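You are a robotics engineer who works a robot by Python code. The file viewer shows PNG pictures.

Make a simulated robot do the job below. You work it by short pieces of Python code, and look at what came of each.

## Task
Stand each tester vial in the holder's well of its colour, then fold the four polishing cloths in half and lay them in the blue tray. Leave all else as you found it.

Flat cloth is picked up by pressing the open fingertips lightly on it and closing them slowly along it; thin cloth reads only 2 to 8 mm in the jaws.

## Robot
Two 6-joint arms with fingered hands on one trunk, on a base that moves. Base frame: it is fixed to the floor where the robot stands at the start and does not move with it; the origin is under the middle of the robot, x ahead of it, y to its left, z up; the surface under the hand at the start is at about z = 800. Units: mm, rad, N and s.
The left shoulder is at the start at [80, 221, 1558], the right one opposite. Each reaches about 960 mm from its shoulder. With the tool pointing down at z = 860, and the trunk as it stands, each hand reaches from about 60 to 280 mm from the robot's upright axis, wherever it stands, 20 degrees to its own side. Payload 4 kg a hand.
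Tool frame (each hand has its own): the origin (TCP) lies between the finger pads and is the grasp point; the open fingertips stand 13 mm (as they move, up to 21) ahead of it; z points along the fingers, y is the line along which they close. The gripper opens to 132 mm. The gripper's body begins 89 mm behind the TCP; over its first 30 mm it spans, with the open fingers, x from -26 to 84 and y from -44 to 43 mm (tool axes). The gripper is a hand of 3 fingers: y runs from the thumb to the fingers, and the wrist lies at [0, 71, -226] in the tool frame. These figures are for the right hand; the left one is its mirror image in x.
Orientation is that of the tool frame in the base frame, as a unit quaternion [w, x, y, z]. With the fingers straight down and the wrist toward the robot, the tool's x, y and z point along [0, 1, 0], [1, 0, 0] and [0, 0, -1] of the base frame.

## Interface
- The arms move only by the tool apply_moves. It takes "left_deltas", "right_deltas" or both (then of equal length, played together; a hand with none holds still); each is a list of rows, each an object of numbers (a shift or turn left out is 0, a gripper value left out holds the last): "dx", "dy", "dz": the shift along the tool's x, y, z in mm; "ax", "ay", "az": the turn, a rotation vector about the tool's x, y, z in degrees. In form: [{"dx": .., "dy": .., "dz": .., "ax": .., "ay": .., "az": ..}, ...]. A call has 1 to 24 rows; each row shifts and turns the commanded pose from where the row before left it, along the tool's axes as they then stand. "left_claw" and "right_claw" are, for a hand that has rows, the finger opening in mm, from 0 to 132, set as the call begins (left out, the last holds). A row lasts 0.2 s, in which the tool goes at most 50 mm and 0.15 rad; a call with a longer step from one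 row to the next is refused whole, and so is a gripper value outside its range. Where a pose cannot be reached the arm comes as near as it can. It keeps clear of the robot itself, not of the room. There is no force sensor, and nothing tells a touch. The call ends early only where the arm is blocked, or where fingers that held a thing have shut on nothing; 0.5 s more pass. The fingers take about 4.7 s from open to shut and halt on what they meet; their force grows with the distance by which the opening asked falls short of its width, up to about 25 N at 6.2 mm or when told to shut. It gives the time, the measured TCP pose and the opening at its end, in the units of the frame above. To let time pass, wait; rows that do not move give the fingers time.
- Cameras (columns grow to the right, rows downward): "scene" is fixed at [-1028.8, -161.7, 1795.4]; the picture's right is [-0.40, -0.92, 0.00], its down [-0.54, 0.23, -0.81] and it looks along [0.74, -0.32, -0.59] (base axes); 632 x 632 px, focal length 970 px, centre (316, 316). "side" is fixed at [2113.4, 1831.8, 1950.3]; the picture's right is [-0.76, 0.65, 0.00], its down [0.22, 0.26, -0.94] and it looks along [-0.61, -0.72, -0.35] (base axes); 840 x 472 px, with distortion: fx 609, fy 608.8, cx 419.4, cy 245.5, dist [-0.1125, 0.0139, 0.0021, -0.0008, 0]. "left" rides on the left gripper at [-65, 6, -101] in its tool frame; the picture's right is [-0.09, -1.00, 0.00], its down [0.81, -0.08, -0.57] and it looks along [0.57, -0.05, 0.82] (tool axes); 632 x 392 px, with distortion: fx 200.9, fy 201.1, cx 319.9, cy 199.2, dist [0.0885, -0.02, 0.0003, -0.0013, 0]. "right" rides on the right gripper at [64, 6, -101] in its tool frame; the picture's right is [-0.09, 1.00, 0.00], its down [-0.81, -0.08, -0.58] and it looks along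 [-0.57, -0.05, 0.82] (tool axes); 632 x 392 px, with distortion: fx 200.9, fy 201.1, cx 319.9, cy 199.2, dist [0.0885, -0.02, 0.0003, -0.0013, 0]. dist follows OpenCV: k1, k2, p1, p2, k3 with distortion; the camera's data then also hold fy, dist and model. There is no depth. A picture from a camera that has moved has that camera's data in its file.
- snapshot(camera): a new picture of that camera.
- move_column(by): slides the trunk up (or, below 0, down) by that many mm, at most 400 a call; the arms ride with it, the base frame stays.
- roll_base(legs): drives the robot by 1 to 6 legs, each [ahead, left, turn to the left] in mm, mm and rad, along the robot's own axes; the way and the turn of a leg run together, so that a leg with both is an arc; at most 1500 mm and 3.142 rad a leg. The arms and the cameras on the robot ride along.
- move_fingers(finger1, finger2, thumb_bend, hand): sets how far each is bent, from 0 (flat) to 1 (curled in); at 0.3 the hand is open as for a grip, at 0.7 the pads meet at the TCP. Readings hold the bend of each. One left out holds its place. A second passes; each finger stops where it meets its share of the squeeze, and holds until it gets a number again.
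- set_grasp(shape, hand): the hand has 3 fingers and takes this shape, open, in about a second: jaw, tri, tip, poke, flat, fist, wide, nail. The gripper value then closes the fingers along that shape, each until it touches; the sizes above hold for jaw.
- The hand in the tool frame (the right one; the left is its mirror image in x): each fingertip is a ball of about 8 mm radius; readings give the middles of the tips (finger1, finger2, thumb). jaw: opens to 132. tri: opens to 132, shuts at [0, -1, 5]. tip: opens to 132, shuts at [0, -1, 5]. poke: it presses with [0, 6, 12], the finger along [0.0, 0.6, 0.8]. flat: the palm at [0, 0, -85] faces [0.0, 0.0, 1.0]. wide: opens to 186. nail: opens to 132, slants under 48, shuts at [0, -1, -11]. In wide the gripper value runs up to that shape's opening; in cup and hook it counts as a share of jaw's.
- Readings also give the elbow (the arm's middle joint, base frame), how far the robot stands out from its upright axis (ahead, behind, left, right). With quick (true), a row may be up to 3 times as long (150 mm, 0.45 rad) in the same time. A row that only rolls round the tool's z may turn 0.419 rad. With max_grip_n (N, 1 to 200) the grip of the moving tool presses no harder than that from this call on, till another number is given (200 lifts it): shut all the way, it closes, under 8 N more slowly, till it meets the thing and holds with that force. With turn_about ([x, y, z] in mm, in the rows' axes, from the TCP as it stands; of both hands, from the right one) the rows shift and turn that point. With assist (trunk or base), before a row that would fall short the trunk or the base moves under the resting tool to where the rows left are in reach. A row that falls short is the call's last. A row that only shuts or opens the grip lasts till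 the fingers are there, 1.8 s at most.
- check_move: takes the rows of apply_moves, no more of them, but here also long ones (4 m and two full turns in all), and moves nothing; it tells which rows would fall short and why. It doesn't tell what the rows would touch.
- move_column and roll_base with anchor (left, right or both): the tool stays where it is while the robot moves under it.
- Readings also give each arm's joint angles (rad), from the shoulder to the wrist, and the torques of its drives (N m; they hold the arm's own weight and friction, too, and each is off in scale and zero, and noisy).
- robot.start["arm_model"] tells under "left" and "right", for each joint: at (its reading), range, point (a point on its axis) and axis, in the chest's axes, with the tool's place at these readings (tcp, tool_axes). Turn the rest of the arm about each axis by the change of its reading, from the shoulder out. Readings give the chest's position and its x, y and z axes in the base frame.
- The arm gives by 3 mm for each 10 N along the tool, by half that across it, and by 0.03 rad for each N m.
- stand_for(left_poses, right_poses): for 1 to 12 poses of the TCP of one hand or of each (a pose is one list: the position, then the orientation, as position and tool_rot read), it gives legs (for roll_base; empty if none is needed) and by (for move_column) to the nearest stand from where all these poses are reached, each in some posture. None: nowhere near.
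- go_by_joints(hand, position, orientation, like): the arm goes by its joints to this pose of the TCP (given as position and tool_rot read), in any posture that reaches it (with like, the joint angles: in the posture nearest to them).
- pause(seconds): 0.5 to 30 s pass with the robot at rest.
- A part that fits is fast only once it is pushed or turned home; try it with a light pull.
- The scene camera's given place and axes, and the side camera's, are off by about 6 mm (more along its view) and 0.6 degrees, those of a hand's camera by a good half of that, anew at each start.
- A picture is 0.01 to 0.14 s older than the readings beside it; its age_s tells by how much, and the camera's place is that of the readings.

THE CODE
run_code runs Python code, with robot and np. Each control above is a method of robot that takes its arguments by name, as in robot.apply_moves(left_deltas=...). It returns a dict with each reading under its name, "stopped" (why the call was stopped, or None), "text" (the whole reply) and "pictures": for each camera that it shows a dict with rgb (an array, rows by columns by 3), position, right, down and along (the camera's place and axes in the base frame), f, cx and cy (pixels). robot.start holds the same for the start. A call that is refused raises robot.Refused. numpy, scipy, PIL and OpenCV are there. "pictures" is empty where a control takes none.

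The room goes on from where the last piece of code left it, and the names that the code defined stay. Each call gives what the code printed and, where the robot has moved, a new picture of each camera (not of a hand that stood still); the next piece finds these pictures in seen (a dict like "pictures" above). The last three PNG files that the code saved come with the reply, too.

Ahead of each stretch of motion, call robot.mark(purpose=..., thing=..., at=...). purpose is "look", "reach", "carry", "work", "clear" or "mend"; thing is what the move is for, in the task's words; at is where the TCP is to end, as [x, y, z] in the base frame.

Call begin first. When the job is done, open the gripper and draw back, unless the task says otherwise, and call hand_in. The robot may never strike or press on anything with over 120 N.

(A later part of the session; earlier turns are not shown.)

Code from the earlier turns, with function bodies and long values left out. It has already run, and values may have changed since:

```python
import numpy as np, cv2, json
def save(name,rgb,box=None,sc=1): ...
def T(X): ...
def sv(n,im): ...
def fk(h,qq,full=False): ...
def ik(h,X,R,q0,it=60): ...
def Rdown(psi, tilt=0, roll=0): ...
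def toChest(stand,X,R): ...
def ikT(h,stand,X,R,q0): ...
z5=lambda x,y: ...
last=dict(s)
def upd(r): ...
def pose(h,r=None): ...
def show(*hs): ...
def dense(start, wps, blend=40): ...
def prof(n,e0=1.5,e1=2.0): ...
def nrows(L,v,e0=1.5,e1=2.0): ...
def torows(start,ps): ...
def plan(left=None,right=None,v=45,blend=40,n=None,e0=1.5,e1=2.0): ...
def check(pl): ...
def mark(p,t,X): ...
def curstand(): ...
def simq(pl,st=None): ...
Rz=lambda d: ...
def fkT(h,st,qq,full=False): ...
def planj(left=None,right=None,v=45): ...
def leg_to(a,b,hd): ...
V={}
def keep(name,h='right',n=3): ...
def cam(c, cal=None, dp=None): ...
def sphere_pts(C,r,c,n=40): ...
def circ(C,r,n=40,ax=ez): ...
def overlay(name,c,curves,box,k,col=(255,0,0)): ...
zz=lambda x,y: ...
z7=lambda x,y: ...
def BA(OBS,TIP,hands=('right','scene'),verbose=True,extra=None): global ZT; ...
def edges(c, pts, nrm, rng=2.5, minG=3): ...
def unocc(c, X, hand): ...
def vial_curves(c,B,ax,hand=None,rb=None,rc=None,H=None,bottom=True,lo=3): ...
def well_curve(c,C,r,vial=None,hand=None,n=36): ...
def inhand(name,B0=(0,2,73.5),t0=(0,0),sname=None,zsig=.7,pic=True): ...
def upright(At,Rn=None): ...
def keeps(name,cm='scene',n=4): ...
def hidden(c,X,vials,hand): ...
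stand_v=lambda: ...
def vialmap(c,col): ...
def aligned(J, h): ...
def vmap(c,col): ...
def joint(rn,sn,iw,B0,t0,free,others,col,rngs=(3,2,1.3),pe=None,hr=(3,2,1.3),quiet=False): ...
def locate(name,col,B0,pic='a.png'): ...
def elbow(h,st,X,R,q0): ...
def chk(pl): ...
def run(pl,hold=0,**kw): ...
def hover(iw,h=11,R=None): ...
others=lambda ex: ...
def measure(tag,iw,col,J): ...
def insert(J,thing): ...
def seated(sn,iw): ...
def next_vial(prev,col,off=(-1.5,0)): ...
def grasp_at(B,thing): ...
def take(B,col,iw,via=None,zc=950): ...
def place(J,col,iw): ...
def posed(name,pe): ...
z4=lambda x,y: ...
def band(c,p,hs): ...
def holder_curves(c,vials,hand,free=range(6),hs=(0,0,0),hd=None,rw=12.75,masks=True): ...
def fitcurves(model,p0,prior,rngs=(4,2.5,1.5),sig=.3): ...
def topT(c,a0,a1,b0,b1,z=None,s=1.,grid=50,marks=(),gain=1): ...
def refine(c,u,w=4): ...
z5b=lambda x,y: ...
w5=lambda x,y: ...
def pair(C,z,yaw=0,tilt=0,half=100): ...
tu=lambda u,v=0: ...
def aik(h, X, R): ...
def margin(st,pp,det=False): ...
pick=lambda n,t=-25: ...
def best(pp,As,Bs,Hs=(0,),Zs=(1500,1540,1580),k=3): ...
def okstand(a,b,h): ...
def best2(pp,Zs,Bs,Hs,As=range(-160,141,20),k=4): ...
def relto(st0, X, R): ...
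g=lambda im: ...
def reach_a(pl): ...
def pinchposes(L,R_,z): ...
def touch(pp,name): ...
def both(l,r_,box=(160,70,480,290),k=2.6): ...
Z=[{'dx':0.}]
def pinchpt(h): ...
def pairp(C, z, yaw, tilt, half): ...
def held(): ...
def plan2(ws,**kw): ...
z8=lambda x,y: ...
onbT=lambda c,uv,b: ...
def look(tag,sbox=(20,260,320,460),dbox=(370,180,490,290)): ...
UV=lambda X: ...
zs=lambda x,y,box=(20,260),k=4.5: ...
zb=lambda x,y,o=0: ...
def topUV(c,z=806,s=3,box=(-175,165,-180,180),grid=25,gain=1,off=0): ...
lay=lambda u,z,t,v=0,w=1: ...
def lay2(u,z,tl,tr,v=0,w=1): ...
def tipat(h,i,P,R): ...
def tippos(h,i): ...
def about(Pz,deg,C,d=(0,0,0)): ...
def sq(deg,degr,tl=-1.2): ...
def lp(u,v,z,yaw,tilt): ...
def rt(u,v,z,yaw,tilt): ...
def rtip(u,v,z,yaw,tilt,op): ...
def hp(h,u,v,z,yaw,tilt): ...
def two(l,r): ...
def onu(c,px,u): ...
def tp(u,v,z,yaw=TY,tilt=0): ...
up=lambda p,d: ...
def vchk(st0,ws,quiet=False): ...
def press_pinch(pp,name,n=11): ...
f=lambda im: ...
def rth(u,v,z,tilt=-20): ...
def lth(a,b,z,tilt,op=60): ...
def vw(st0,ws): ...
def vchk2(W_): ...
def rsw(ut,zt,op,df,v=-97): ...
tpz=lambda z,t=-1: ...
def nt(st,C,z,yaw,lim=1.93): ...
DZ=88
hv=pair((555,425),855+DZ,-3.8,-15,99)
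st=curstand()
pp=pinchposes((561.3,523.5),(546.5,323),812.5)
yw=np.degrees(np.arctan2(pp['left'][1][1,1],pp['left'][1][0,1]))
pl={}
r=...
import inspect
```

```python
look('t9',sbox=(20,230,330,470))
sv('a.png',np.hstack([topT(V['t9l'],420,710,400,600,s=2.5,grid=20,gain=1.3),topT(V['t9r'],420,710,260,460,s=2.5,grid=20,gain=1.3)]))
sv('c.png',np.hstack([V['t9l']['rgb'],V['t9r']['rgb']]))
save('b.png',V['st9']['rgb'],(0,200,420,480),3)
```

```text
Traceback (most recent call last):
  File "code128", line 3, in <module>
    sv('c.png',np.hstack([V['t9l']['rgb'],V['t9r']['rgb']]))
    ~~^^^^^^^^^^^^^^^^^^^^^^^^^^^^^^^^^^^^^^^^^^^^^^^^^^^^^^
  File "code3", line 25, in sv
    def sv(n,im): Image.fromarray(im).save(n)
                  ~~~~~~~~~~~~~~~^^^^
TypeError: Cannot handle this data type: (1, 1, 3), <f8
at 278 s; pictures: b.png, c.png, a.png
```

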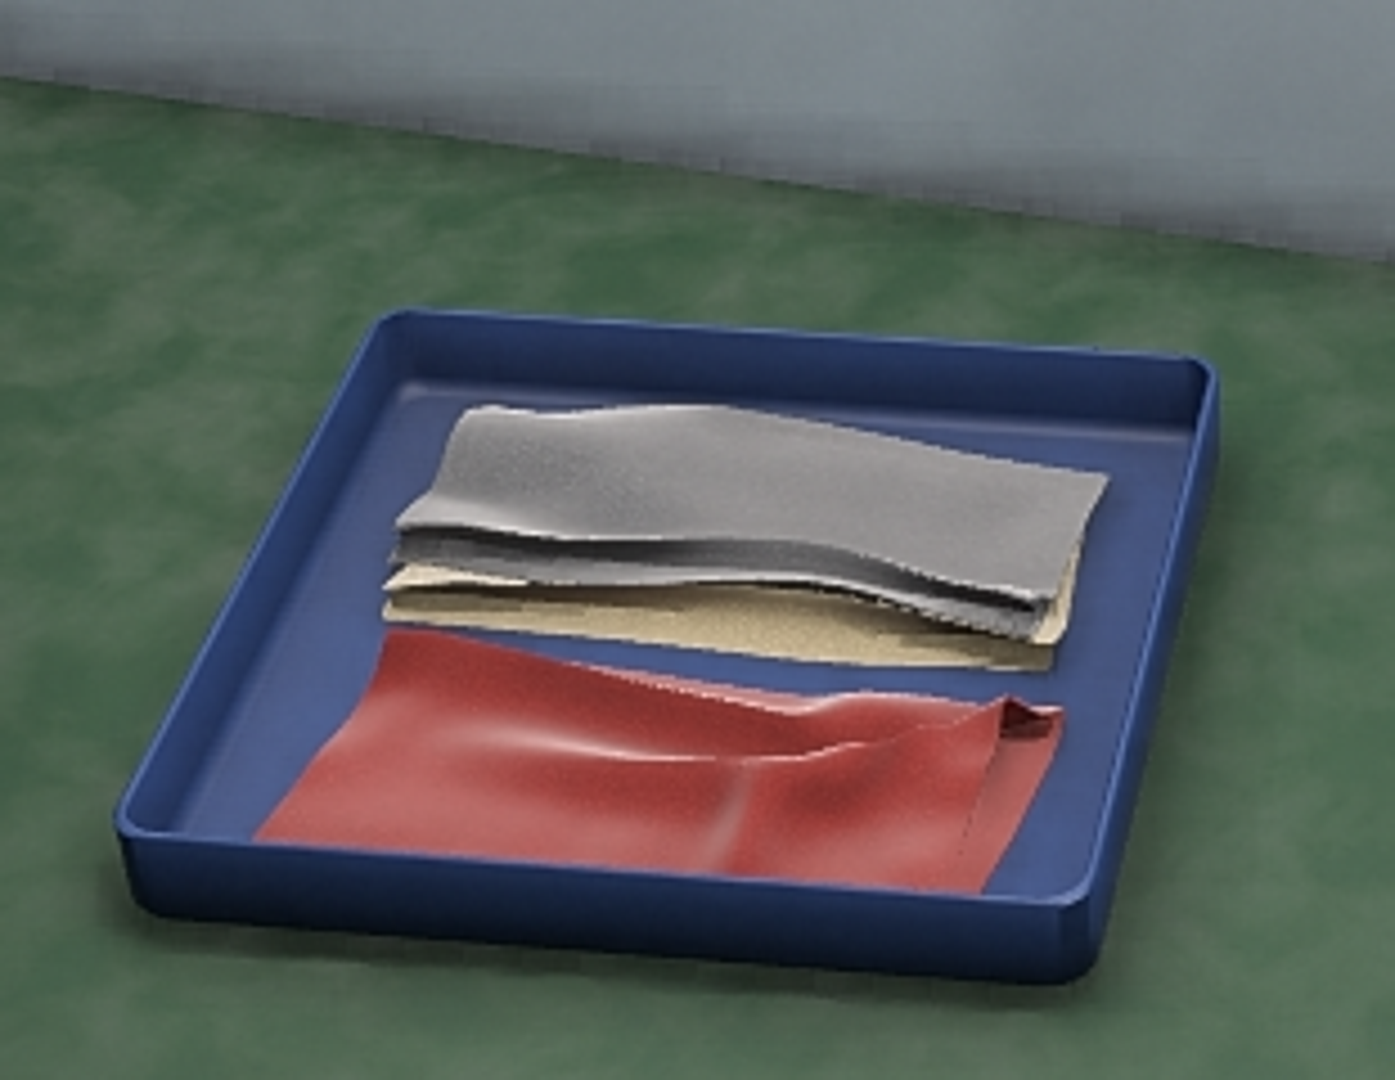

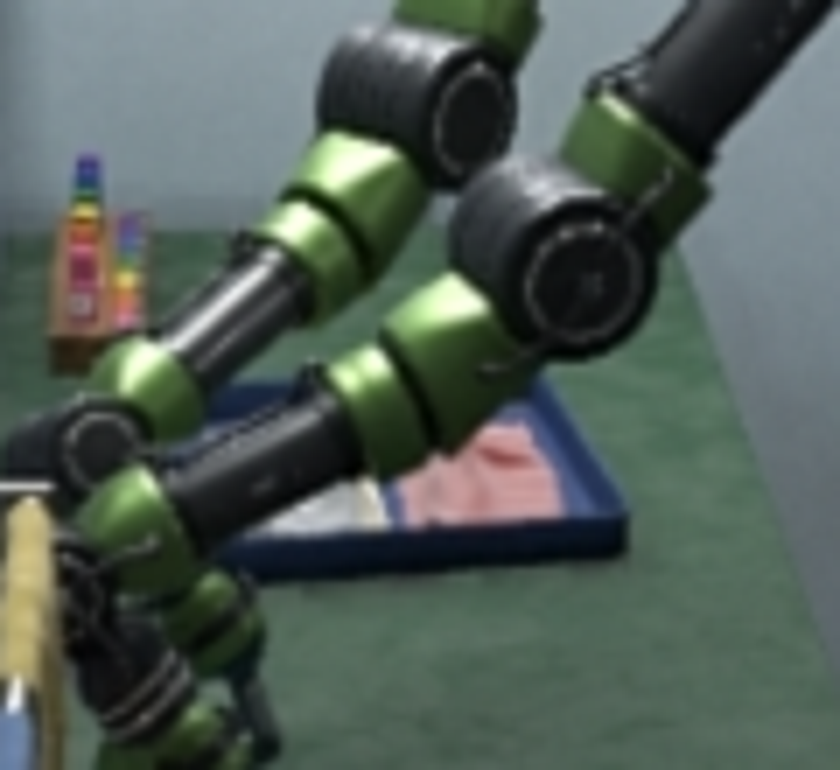

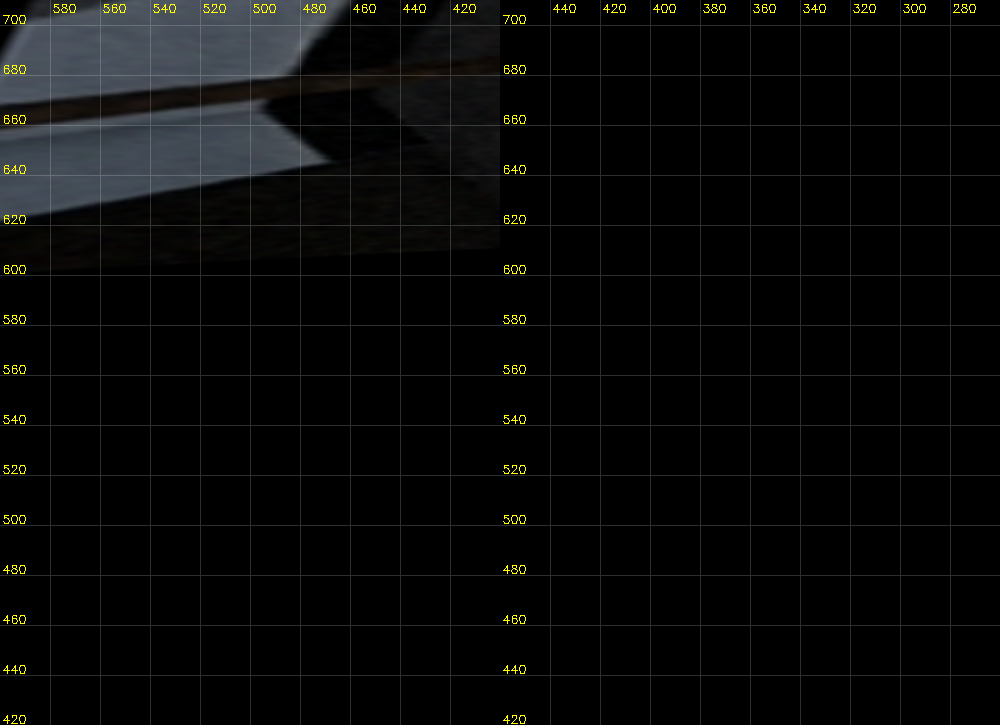

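```python
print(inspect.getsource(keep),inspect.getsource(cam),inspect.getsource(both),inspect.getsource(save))
try:
    sv('a.png',np.hstack([topT(cam('t9l'),420,710,400,600,s=2.5,grid=20,gain=1.3),topT(cam('t9r'),420,710,260,460,s=2.5,grid=20,gain=1.3)]))
except Exception as e: print(e)
sv('c.png',both('t9l','t9r',(120,0,520,330)))
```

```text
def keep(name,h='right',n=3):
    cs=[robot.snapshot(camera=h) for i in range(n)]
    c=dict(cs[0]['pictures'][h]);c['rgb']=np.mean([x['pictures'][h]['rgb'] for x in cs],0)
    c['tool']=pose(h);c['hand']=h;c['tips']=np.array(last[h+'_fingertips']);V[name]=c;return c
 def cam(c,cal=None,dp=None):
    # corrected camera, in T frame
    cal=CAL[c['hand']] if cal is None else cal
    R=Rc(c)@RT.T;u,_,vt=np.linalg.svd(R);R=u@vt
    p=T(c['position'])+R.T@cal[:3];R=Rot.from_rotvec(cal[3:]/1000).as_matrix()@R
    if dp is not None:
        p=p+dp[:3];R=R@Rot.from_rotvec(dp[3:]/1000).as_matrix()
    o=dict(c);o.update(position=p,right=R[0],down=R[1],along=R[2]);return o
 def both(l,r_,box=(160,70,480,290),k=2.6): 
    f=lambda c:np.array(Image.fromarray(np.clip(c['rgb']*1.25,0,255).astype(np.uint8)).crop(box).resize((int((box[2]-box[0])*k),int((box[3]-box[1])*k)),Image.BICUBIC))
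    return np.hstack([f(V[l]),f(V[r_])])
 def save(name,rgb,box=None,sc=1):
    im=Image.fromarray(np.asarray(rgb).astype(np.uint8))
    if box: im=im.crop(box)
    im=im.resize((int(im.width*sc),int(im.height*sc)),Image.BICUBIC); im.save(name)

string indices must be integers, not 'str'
at 278 s; pictures: none, as the robot has not moved
```

```python
sv('a.png',np.hstack([topT(cam(V['t9l']),420,710,400,600,s=2.8,grid=20,gain=1.3),topT(cam(V['t9r']),420,710,260,460,s=2.8,grid=20,gain=1.3)]))
sv('d.png',both('t9l','t9r',(120,0,520,330)))
```

```text
at 278 s; pictures: a.png
```

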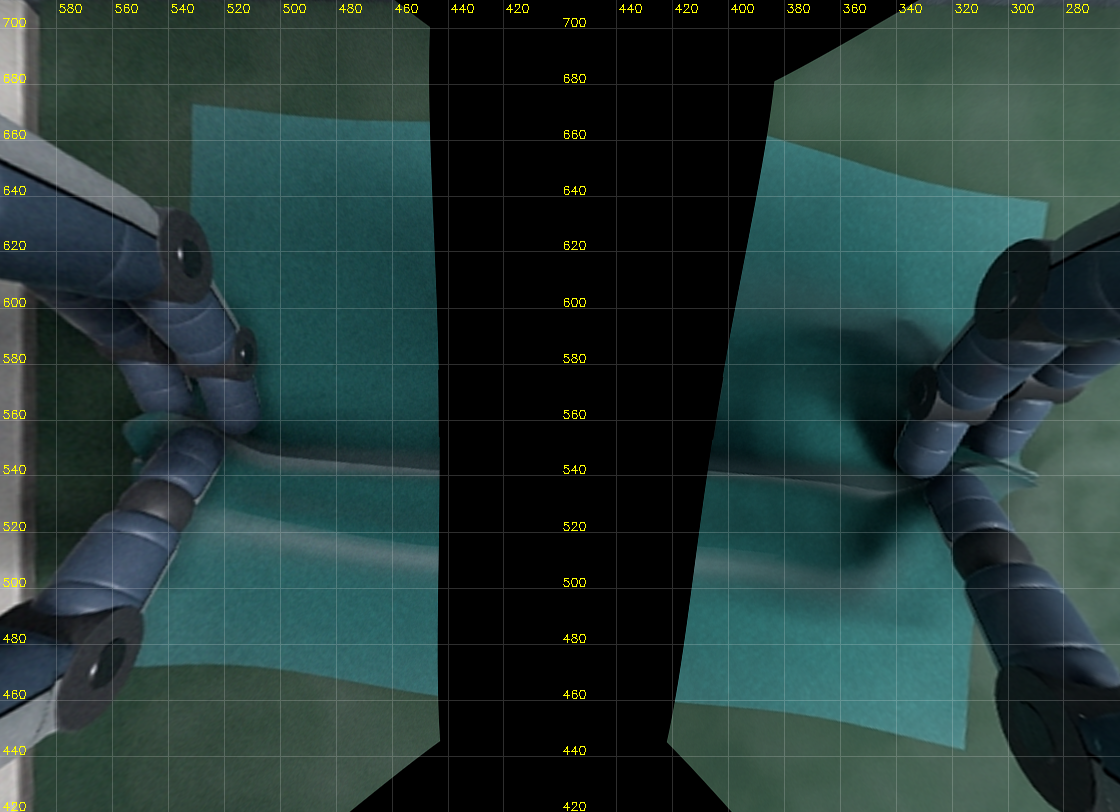

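```python
PP={h:pinchpt(h) for h in('left','right')};C0,yw0,HALF=held();print(PP,C0,yw0,HALF)
mark('carry','teal polishing cloth',pose('right')[0]+[0,0,88])
r=upd(robot.move_column(by=88));print(r['stopped']);show()
look('t10')
sv('a.png',both('t10l','t10r',(120,0,520,330),2.2))
```

```text
{'left': array([ 0.  , -1.6 ,  2.25]), 'right': array([ 0.  , -4.  ,  1.72])} [552.03 423.78 811.16] -4.883387333987135 100.08206914133949
None
left T [561.97 523.39 899.  ] y [99.7 -7.7  1.4] z [   1.4    0.1 -100. ] grip 9.9 q [ 0.01  0.62  0.    0.56 -0.23 -1.83 -0.34]
right T [547.51 323.56 899.3 ] y [99.7 -7.2  1.7] z [   1.7   -0.2 -100. ] grip 8.9 q [-0.49  0.61  0.    0.58  0.48 -1.68  0.76]
t 279.8 robot [ 75.29 129.39] 15.01194176941097 chest z 1574.8
at 280 s; pictures: scene, right, left, side, b.png, c.png, a.png
```

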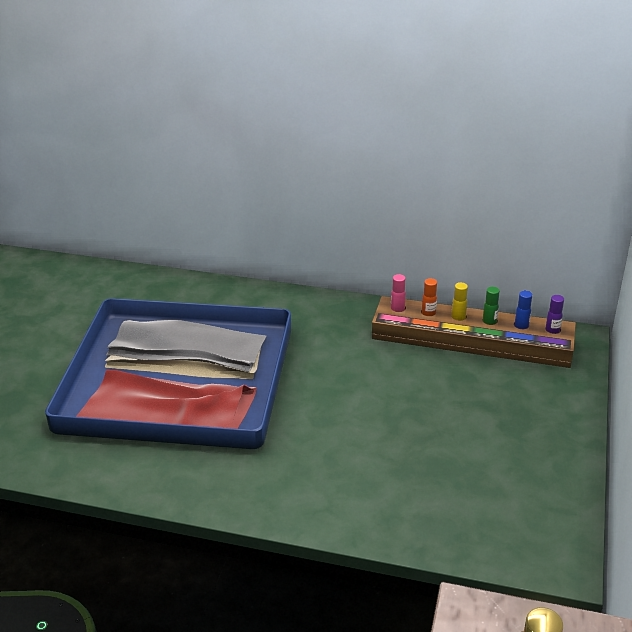

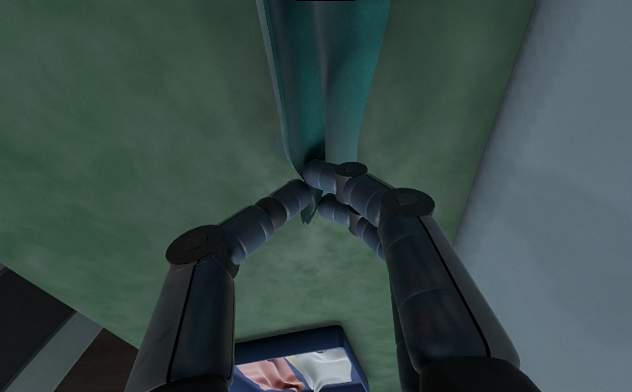

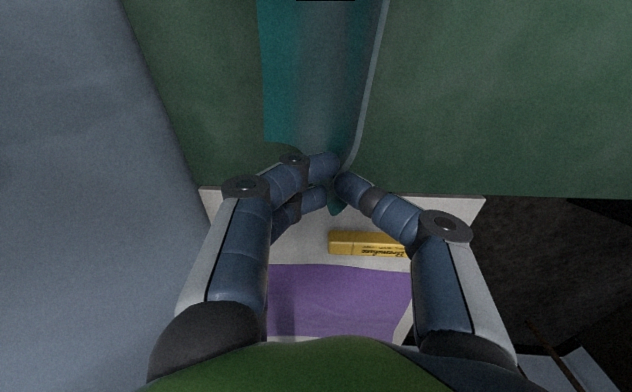

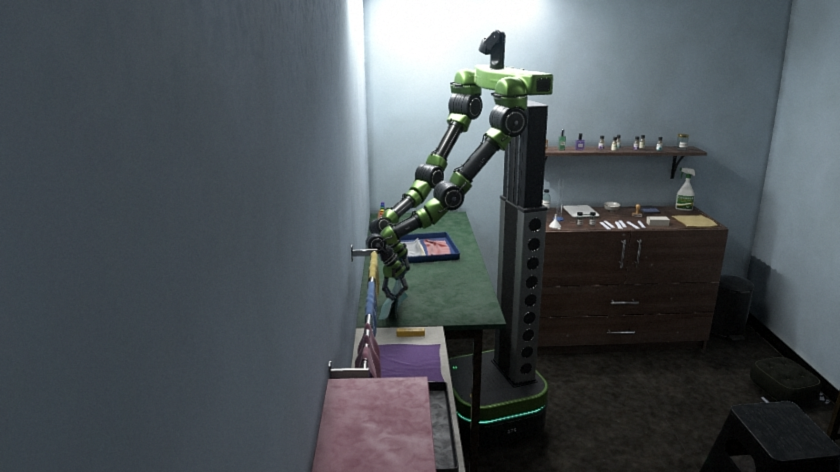

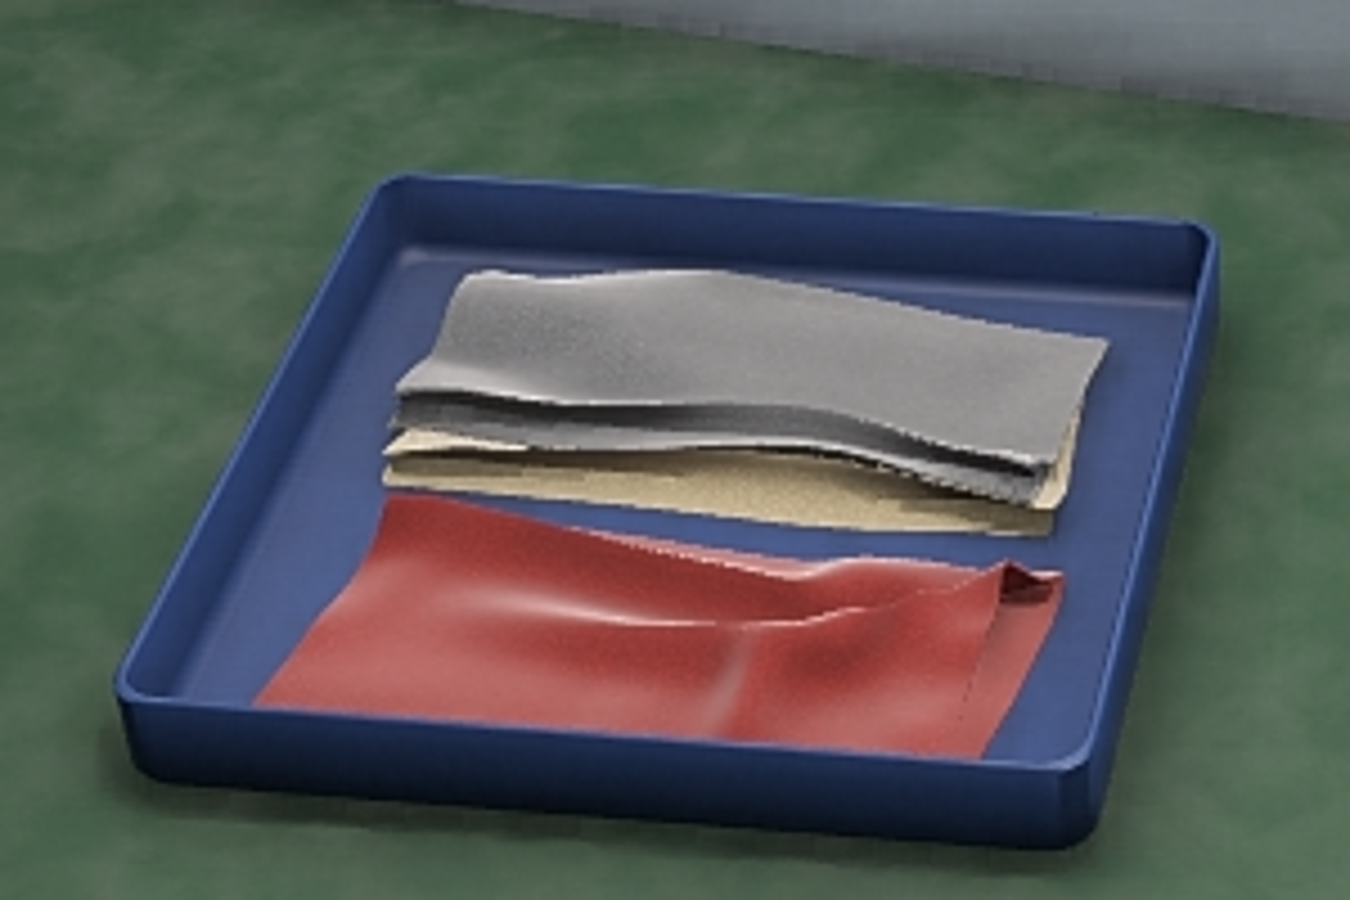

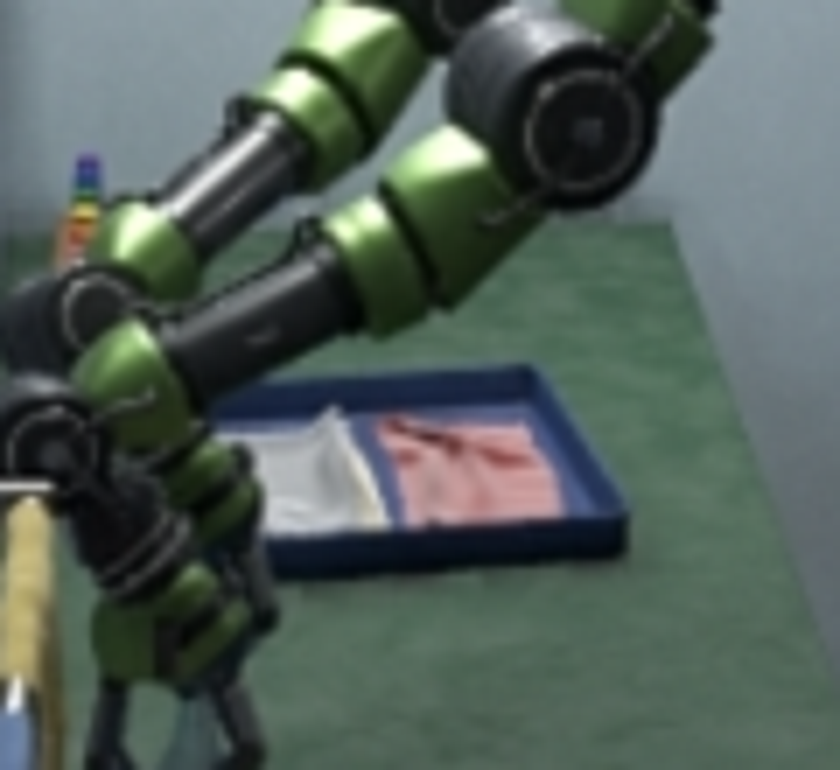

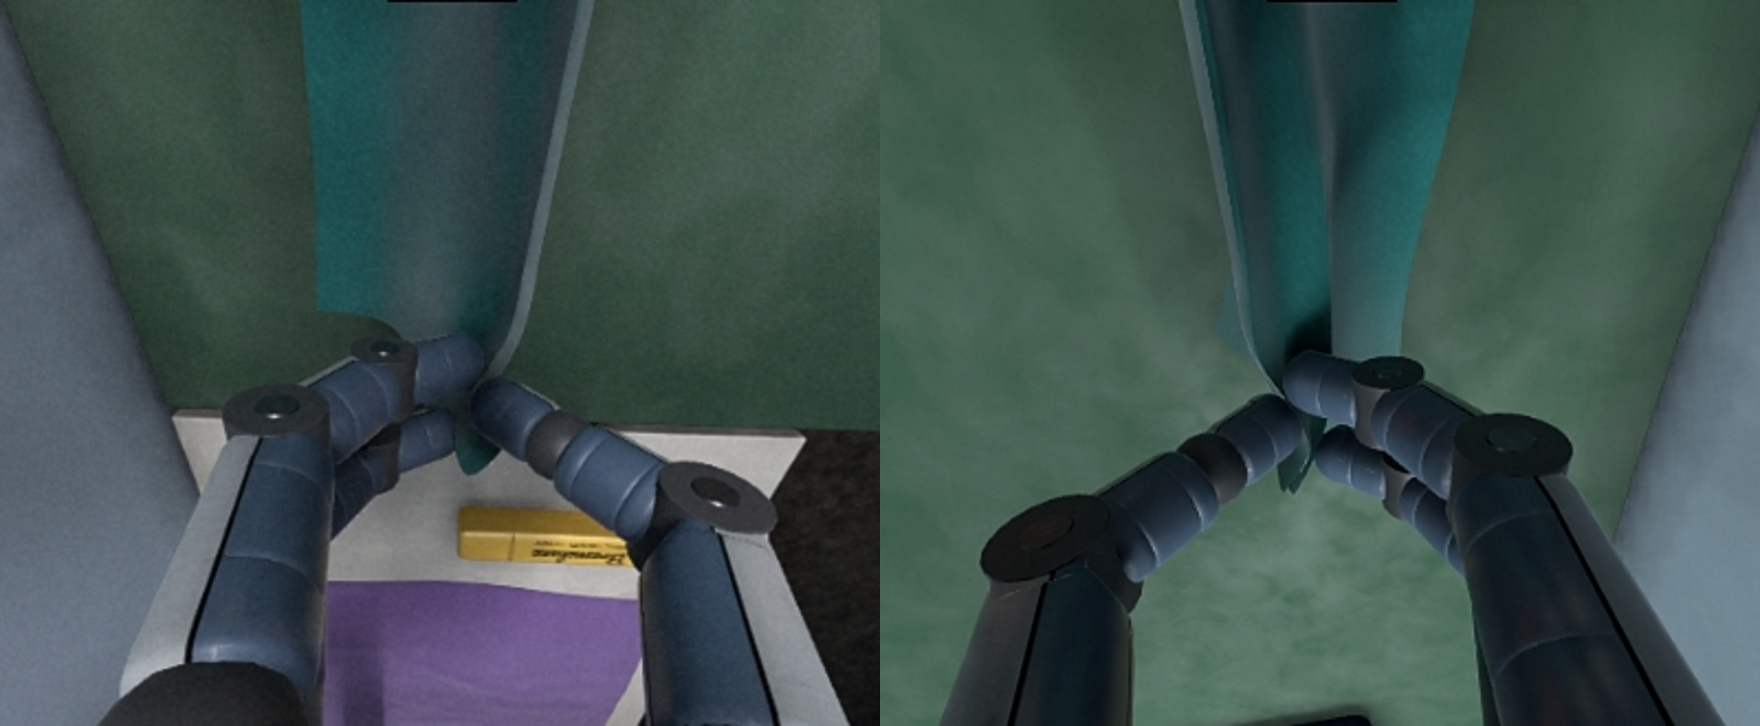

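```python
PP={h:pinchpt(h) for h in('left','right')};C0,yw0,HALF=held();print(PP,C0,yw0,HALF)
ws=[pairp((550,415),928,-3,-10,HALF),pairp((530,370),958,0,-23,HALF),pairp((480,200),962,14,-27,HALF),pairp((425,130),962,28,-25,HALF)]
pl=plan2(ws,v=150,blend=30) if False else None
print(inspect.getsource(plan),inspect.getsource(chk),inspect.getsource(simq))
```

```text
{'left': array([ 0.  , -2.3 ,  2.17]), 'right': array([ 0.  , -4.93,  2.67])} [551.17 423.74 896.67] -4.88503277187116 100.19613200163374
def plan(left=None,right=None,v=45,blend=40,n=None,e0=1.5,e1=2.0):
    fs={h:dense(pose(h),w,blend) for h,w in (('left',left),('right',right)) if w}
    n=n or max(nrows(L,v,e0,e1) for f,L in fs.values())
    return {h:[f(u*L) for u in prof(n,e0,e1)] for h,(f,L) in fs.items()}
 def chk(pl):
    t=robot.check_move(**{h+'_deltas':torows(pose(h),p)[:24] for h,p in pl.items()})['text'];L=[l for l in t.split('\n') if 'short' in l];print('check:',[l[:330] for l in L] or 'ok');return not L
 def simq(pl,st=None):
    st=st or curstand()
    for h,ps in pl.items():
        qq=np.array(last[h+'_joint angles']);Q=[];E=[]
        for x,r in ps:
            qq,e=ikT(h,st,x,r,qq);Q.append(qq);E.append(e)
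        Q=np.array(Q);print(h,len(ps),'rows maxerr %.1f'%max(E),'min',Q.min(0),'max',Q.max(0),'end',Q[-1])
at 280 s; pictures: none, as the robot has not moved
```

```python
pl=plan2(ws,v=36,blend=40);simq(pl)
if chk(pl):
    mark('carry','teal polishing cloth',ws[-1]['right'][0])
    r=run(pl);show()
    look('t11')
    sv('a.png',both('t11l','t11r',(120,0,520,330),2.2))
    print({h:T(last[h+'_elbow']).round() for h in('left','right')} if 'left_elbow' in last else [k for k in last])
```

```text
left 14 rows maxerr 0.3 min [-0.81 -0.22  0.    0.69 -0.22 -1.96 -0.37] max [ 0.03  0.56  0.    1.89  0.23 -1.81  1.08] end [-0.81 -0.22  0.    1.89  0.23 -1.81  1.08]
right 14 rows maxerr 0.3 min [-0.57 -0.34  0.    0.63 -0.03 -1.92 -0.12] max [-0.11  0.6   0.    1.99  0.46 -1.68  0.88] end [-0.11 -0.34  0.    1.99 -0.03 -1.92 -0.12]
check: ok
left T [376.91 216.48 966.4 ] y [80.1 42.7 42. ] z [ 36.9  19.9 -90.8] grip 7.6 q [-0.84 -0.21  0.    1.9   0.24 -1.81  1.11]
right T [473.62  41.5  967.6 ] y [80.2 42.7 41.8] z [ 36.9  19.5 -90.9] grip 9.2 q [-0.09 -0.35  0.    2.01 -0.04 -1.92 -0.14]
t 283.6 robot [ 75.29 129.39] 15.01194176941097 chest z 1574.8
{'left': array([  60.,  388., 1200.]), 'right': array([ 124.,  -94., 1210.])}
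at 284 s; pictures: scene, right, left, side, b.png, c.png, a.png
```

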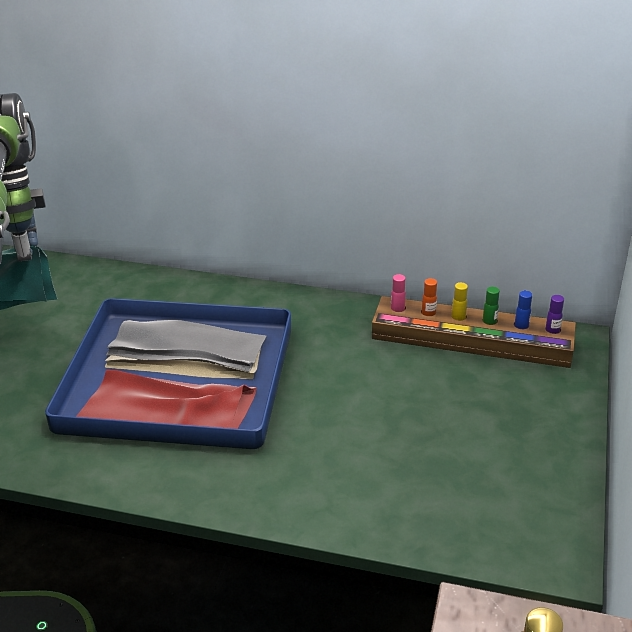

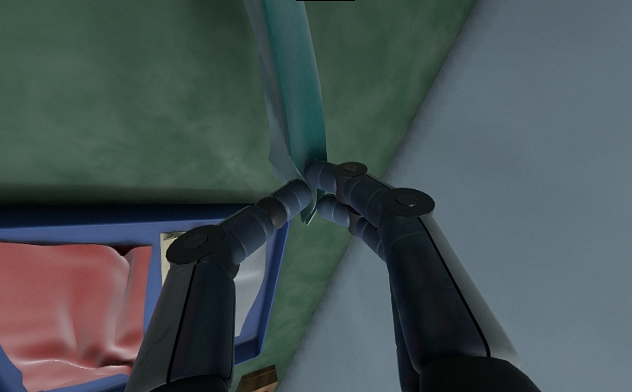

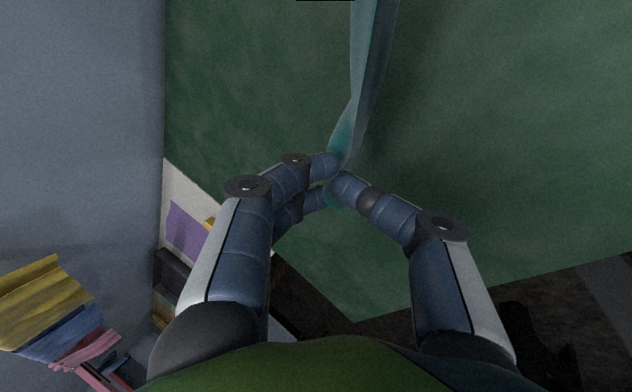

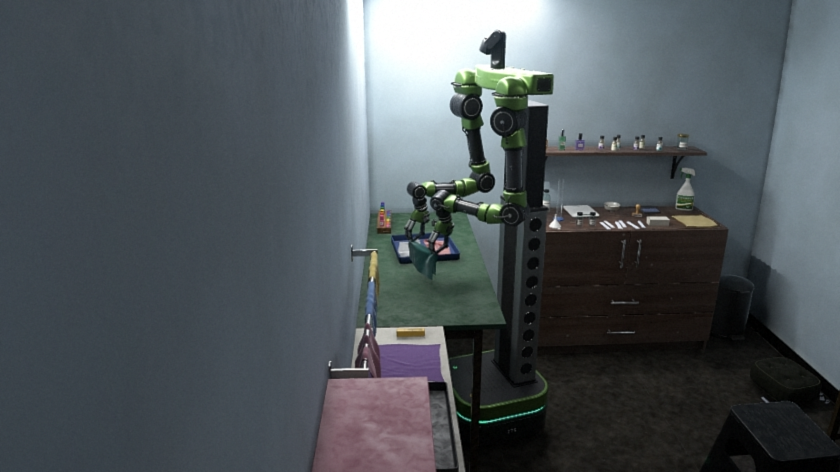

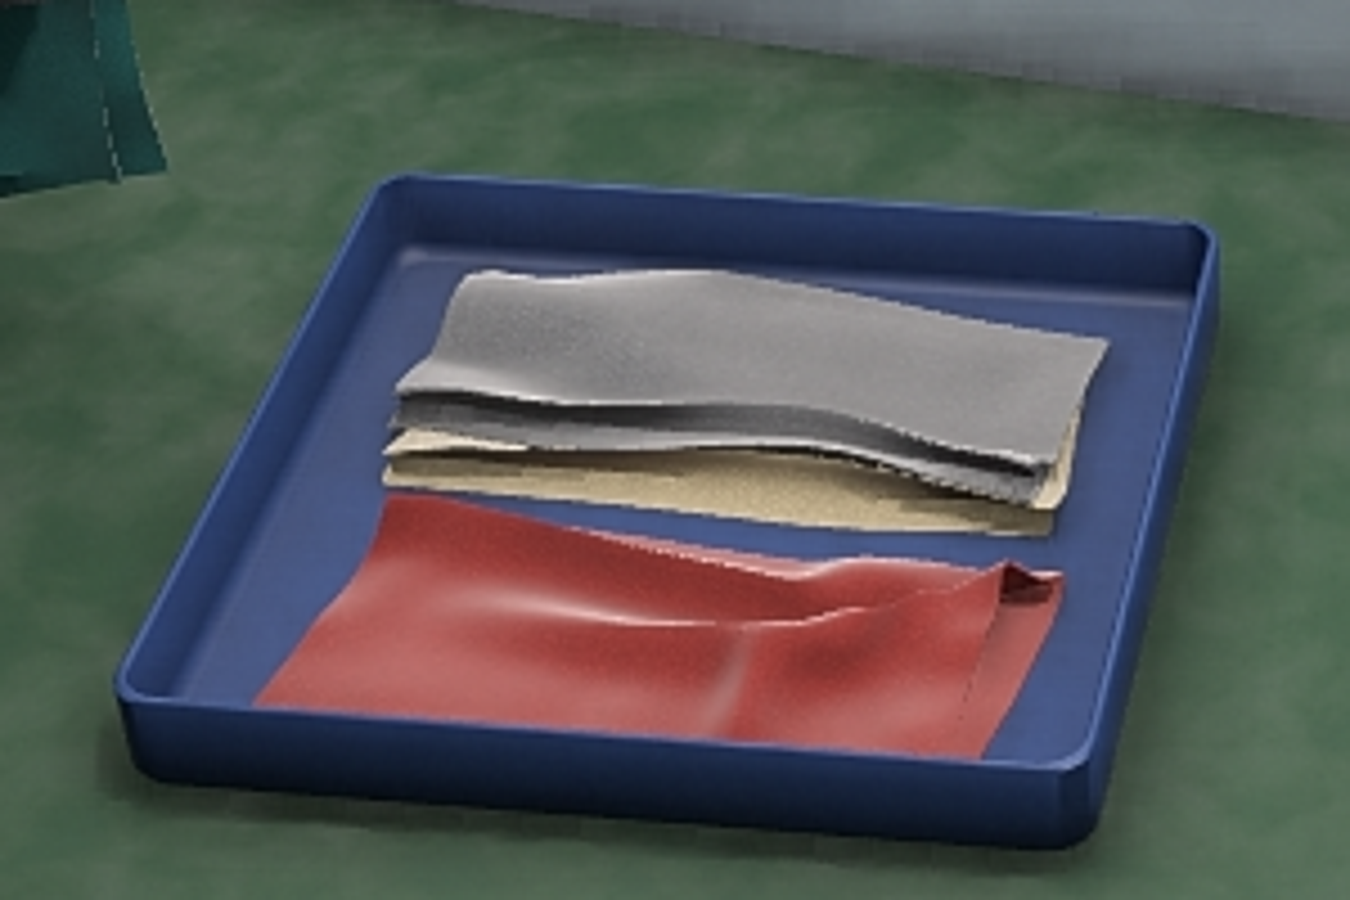

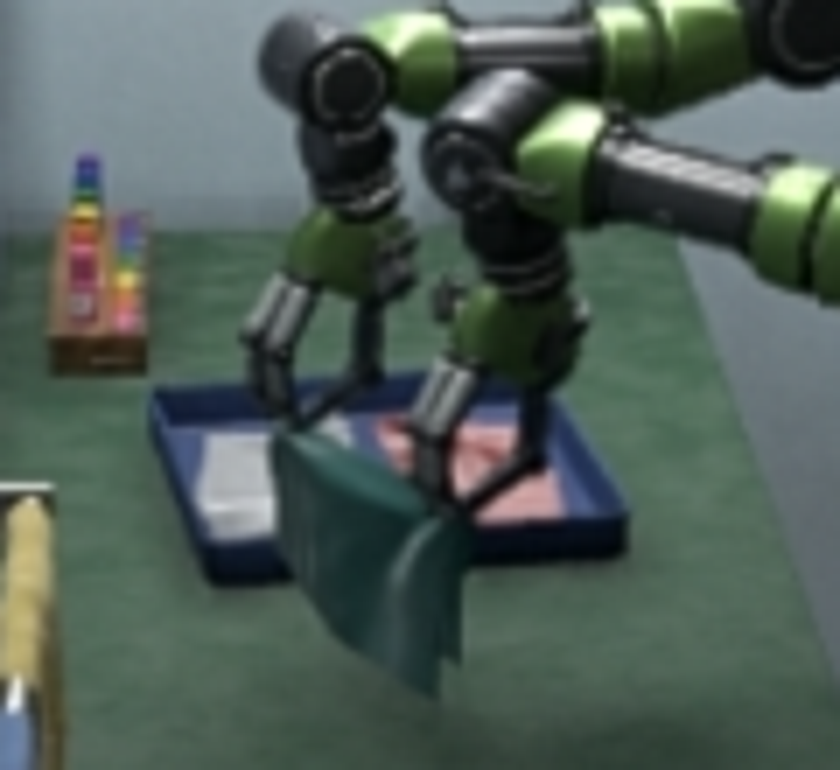

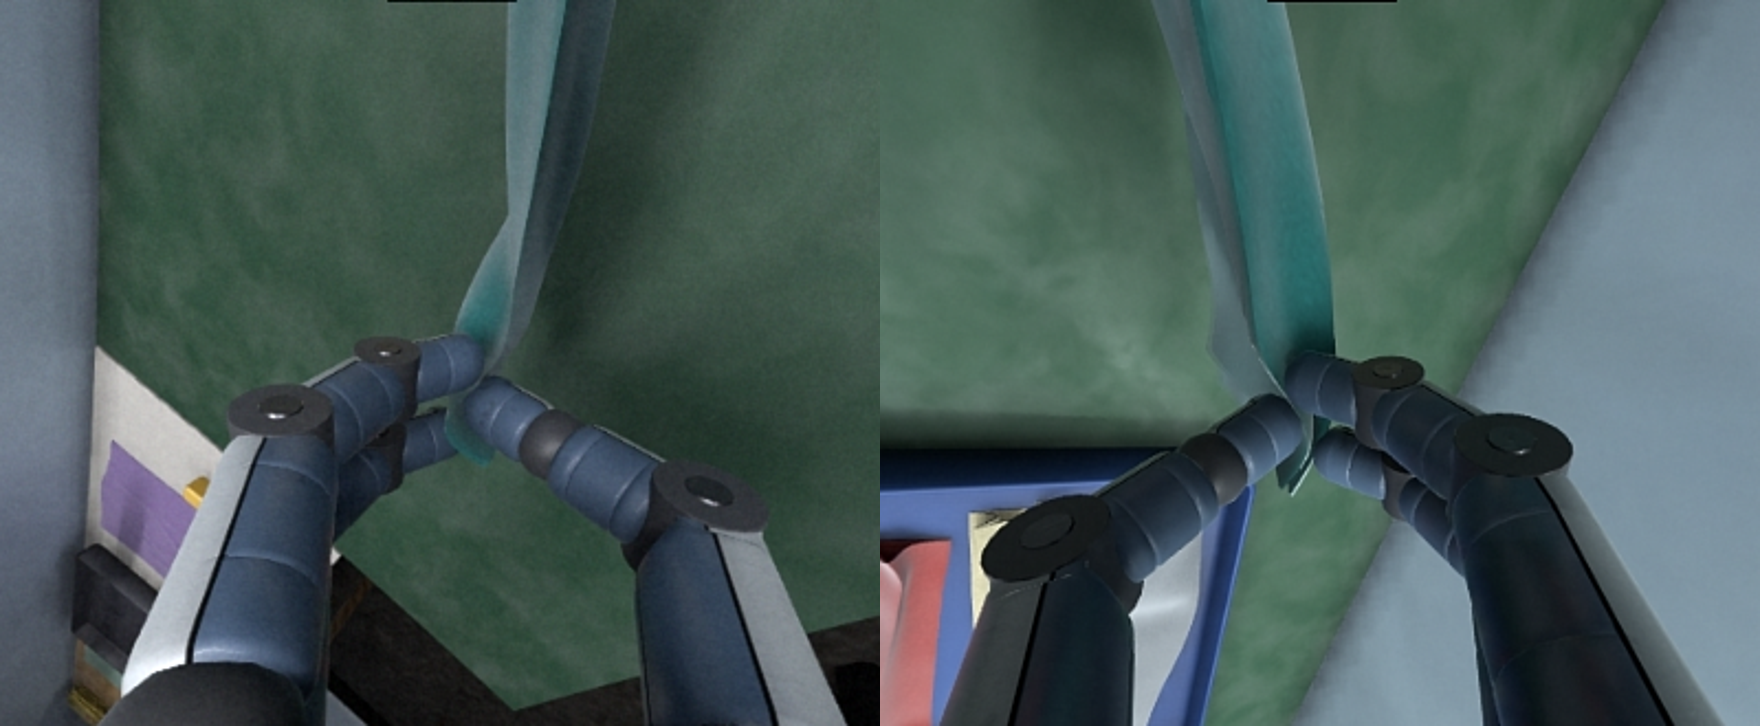

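```python
print(okstand(76,98,-15),leg_to(76,98,-15))
mark('carry','teal polishing cloth',np.array([380,-178,967.]))
r=upd(robot.roll_base(legs=[leg_to(76,98,-15)]));print(r['stopped']);show()
PP={h:pinchpt(h) for h in('left','right')};C0,yw0,HALF=held();print(PP,C0,yw0,HALF)
look('t12',sbox=(0,200,320,460))
```

```text
True [0.7140167163558194, -31.750638274927837, -0.5238071987930343]
None
left T [379.78  22.43 966.4 ] y [90.8 -3.4 41.8] z [ 41.8  -1.4 -90.9] grip 7.6 q [-0.84 -0.21  0.    1.9   0.24 -1.81  1.1 ]
right T [ 374.9  -177.27  967.7 ] y [90.8 -3.7 41.8] z [ 41.7  -1.5 -90.9] grip 9.2 q [-0.09 -0.35  0.    2.01 -0.04 -1.92 -0.14]
t 286.4 robot [74.61 94.8 ] -15.011046695444167 chest z 1574.8
{'left': array([ 0.  , -1.68,  1.8 ]), 'right': array([ 0.  , -4.22,  1.98])} [375.45 -77.34 964.1 ] -2.043836542699104 99.86725103267666
at 287 s; pictures: scene, right, left, side, a.png, b.png, c.png
```

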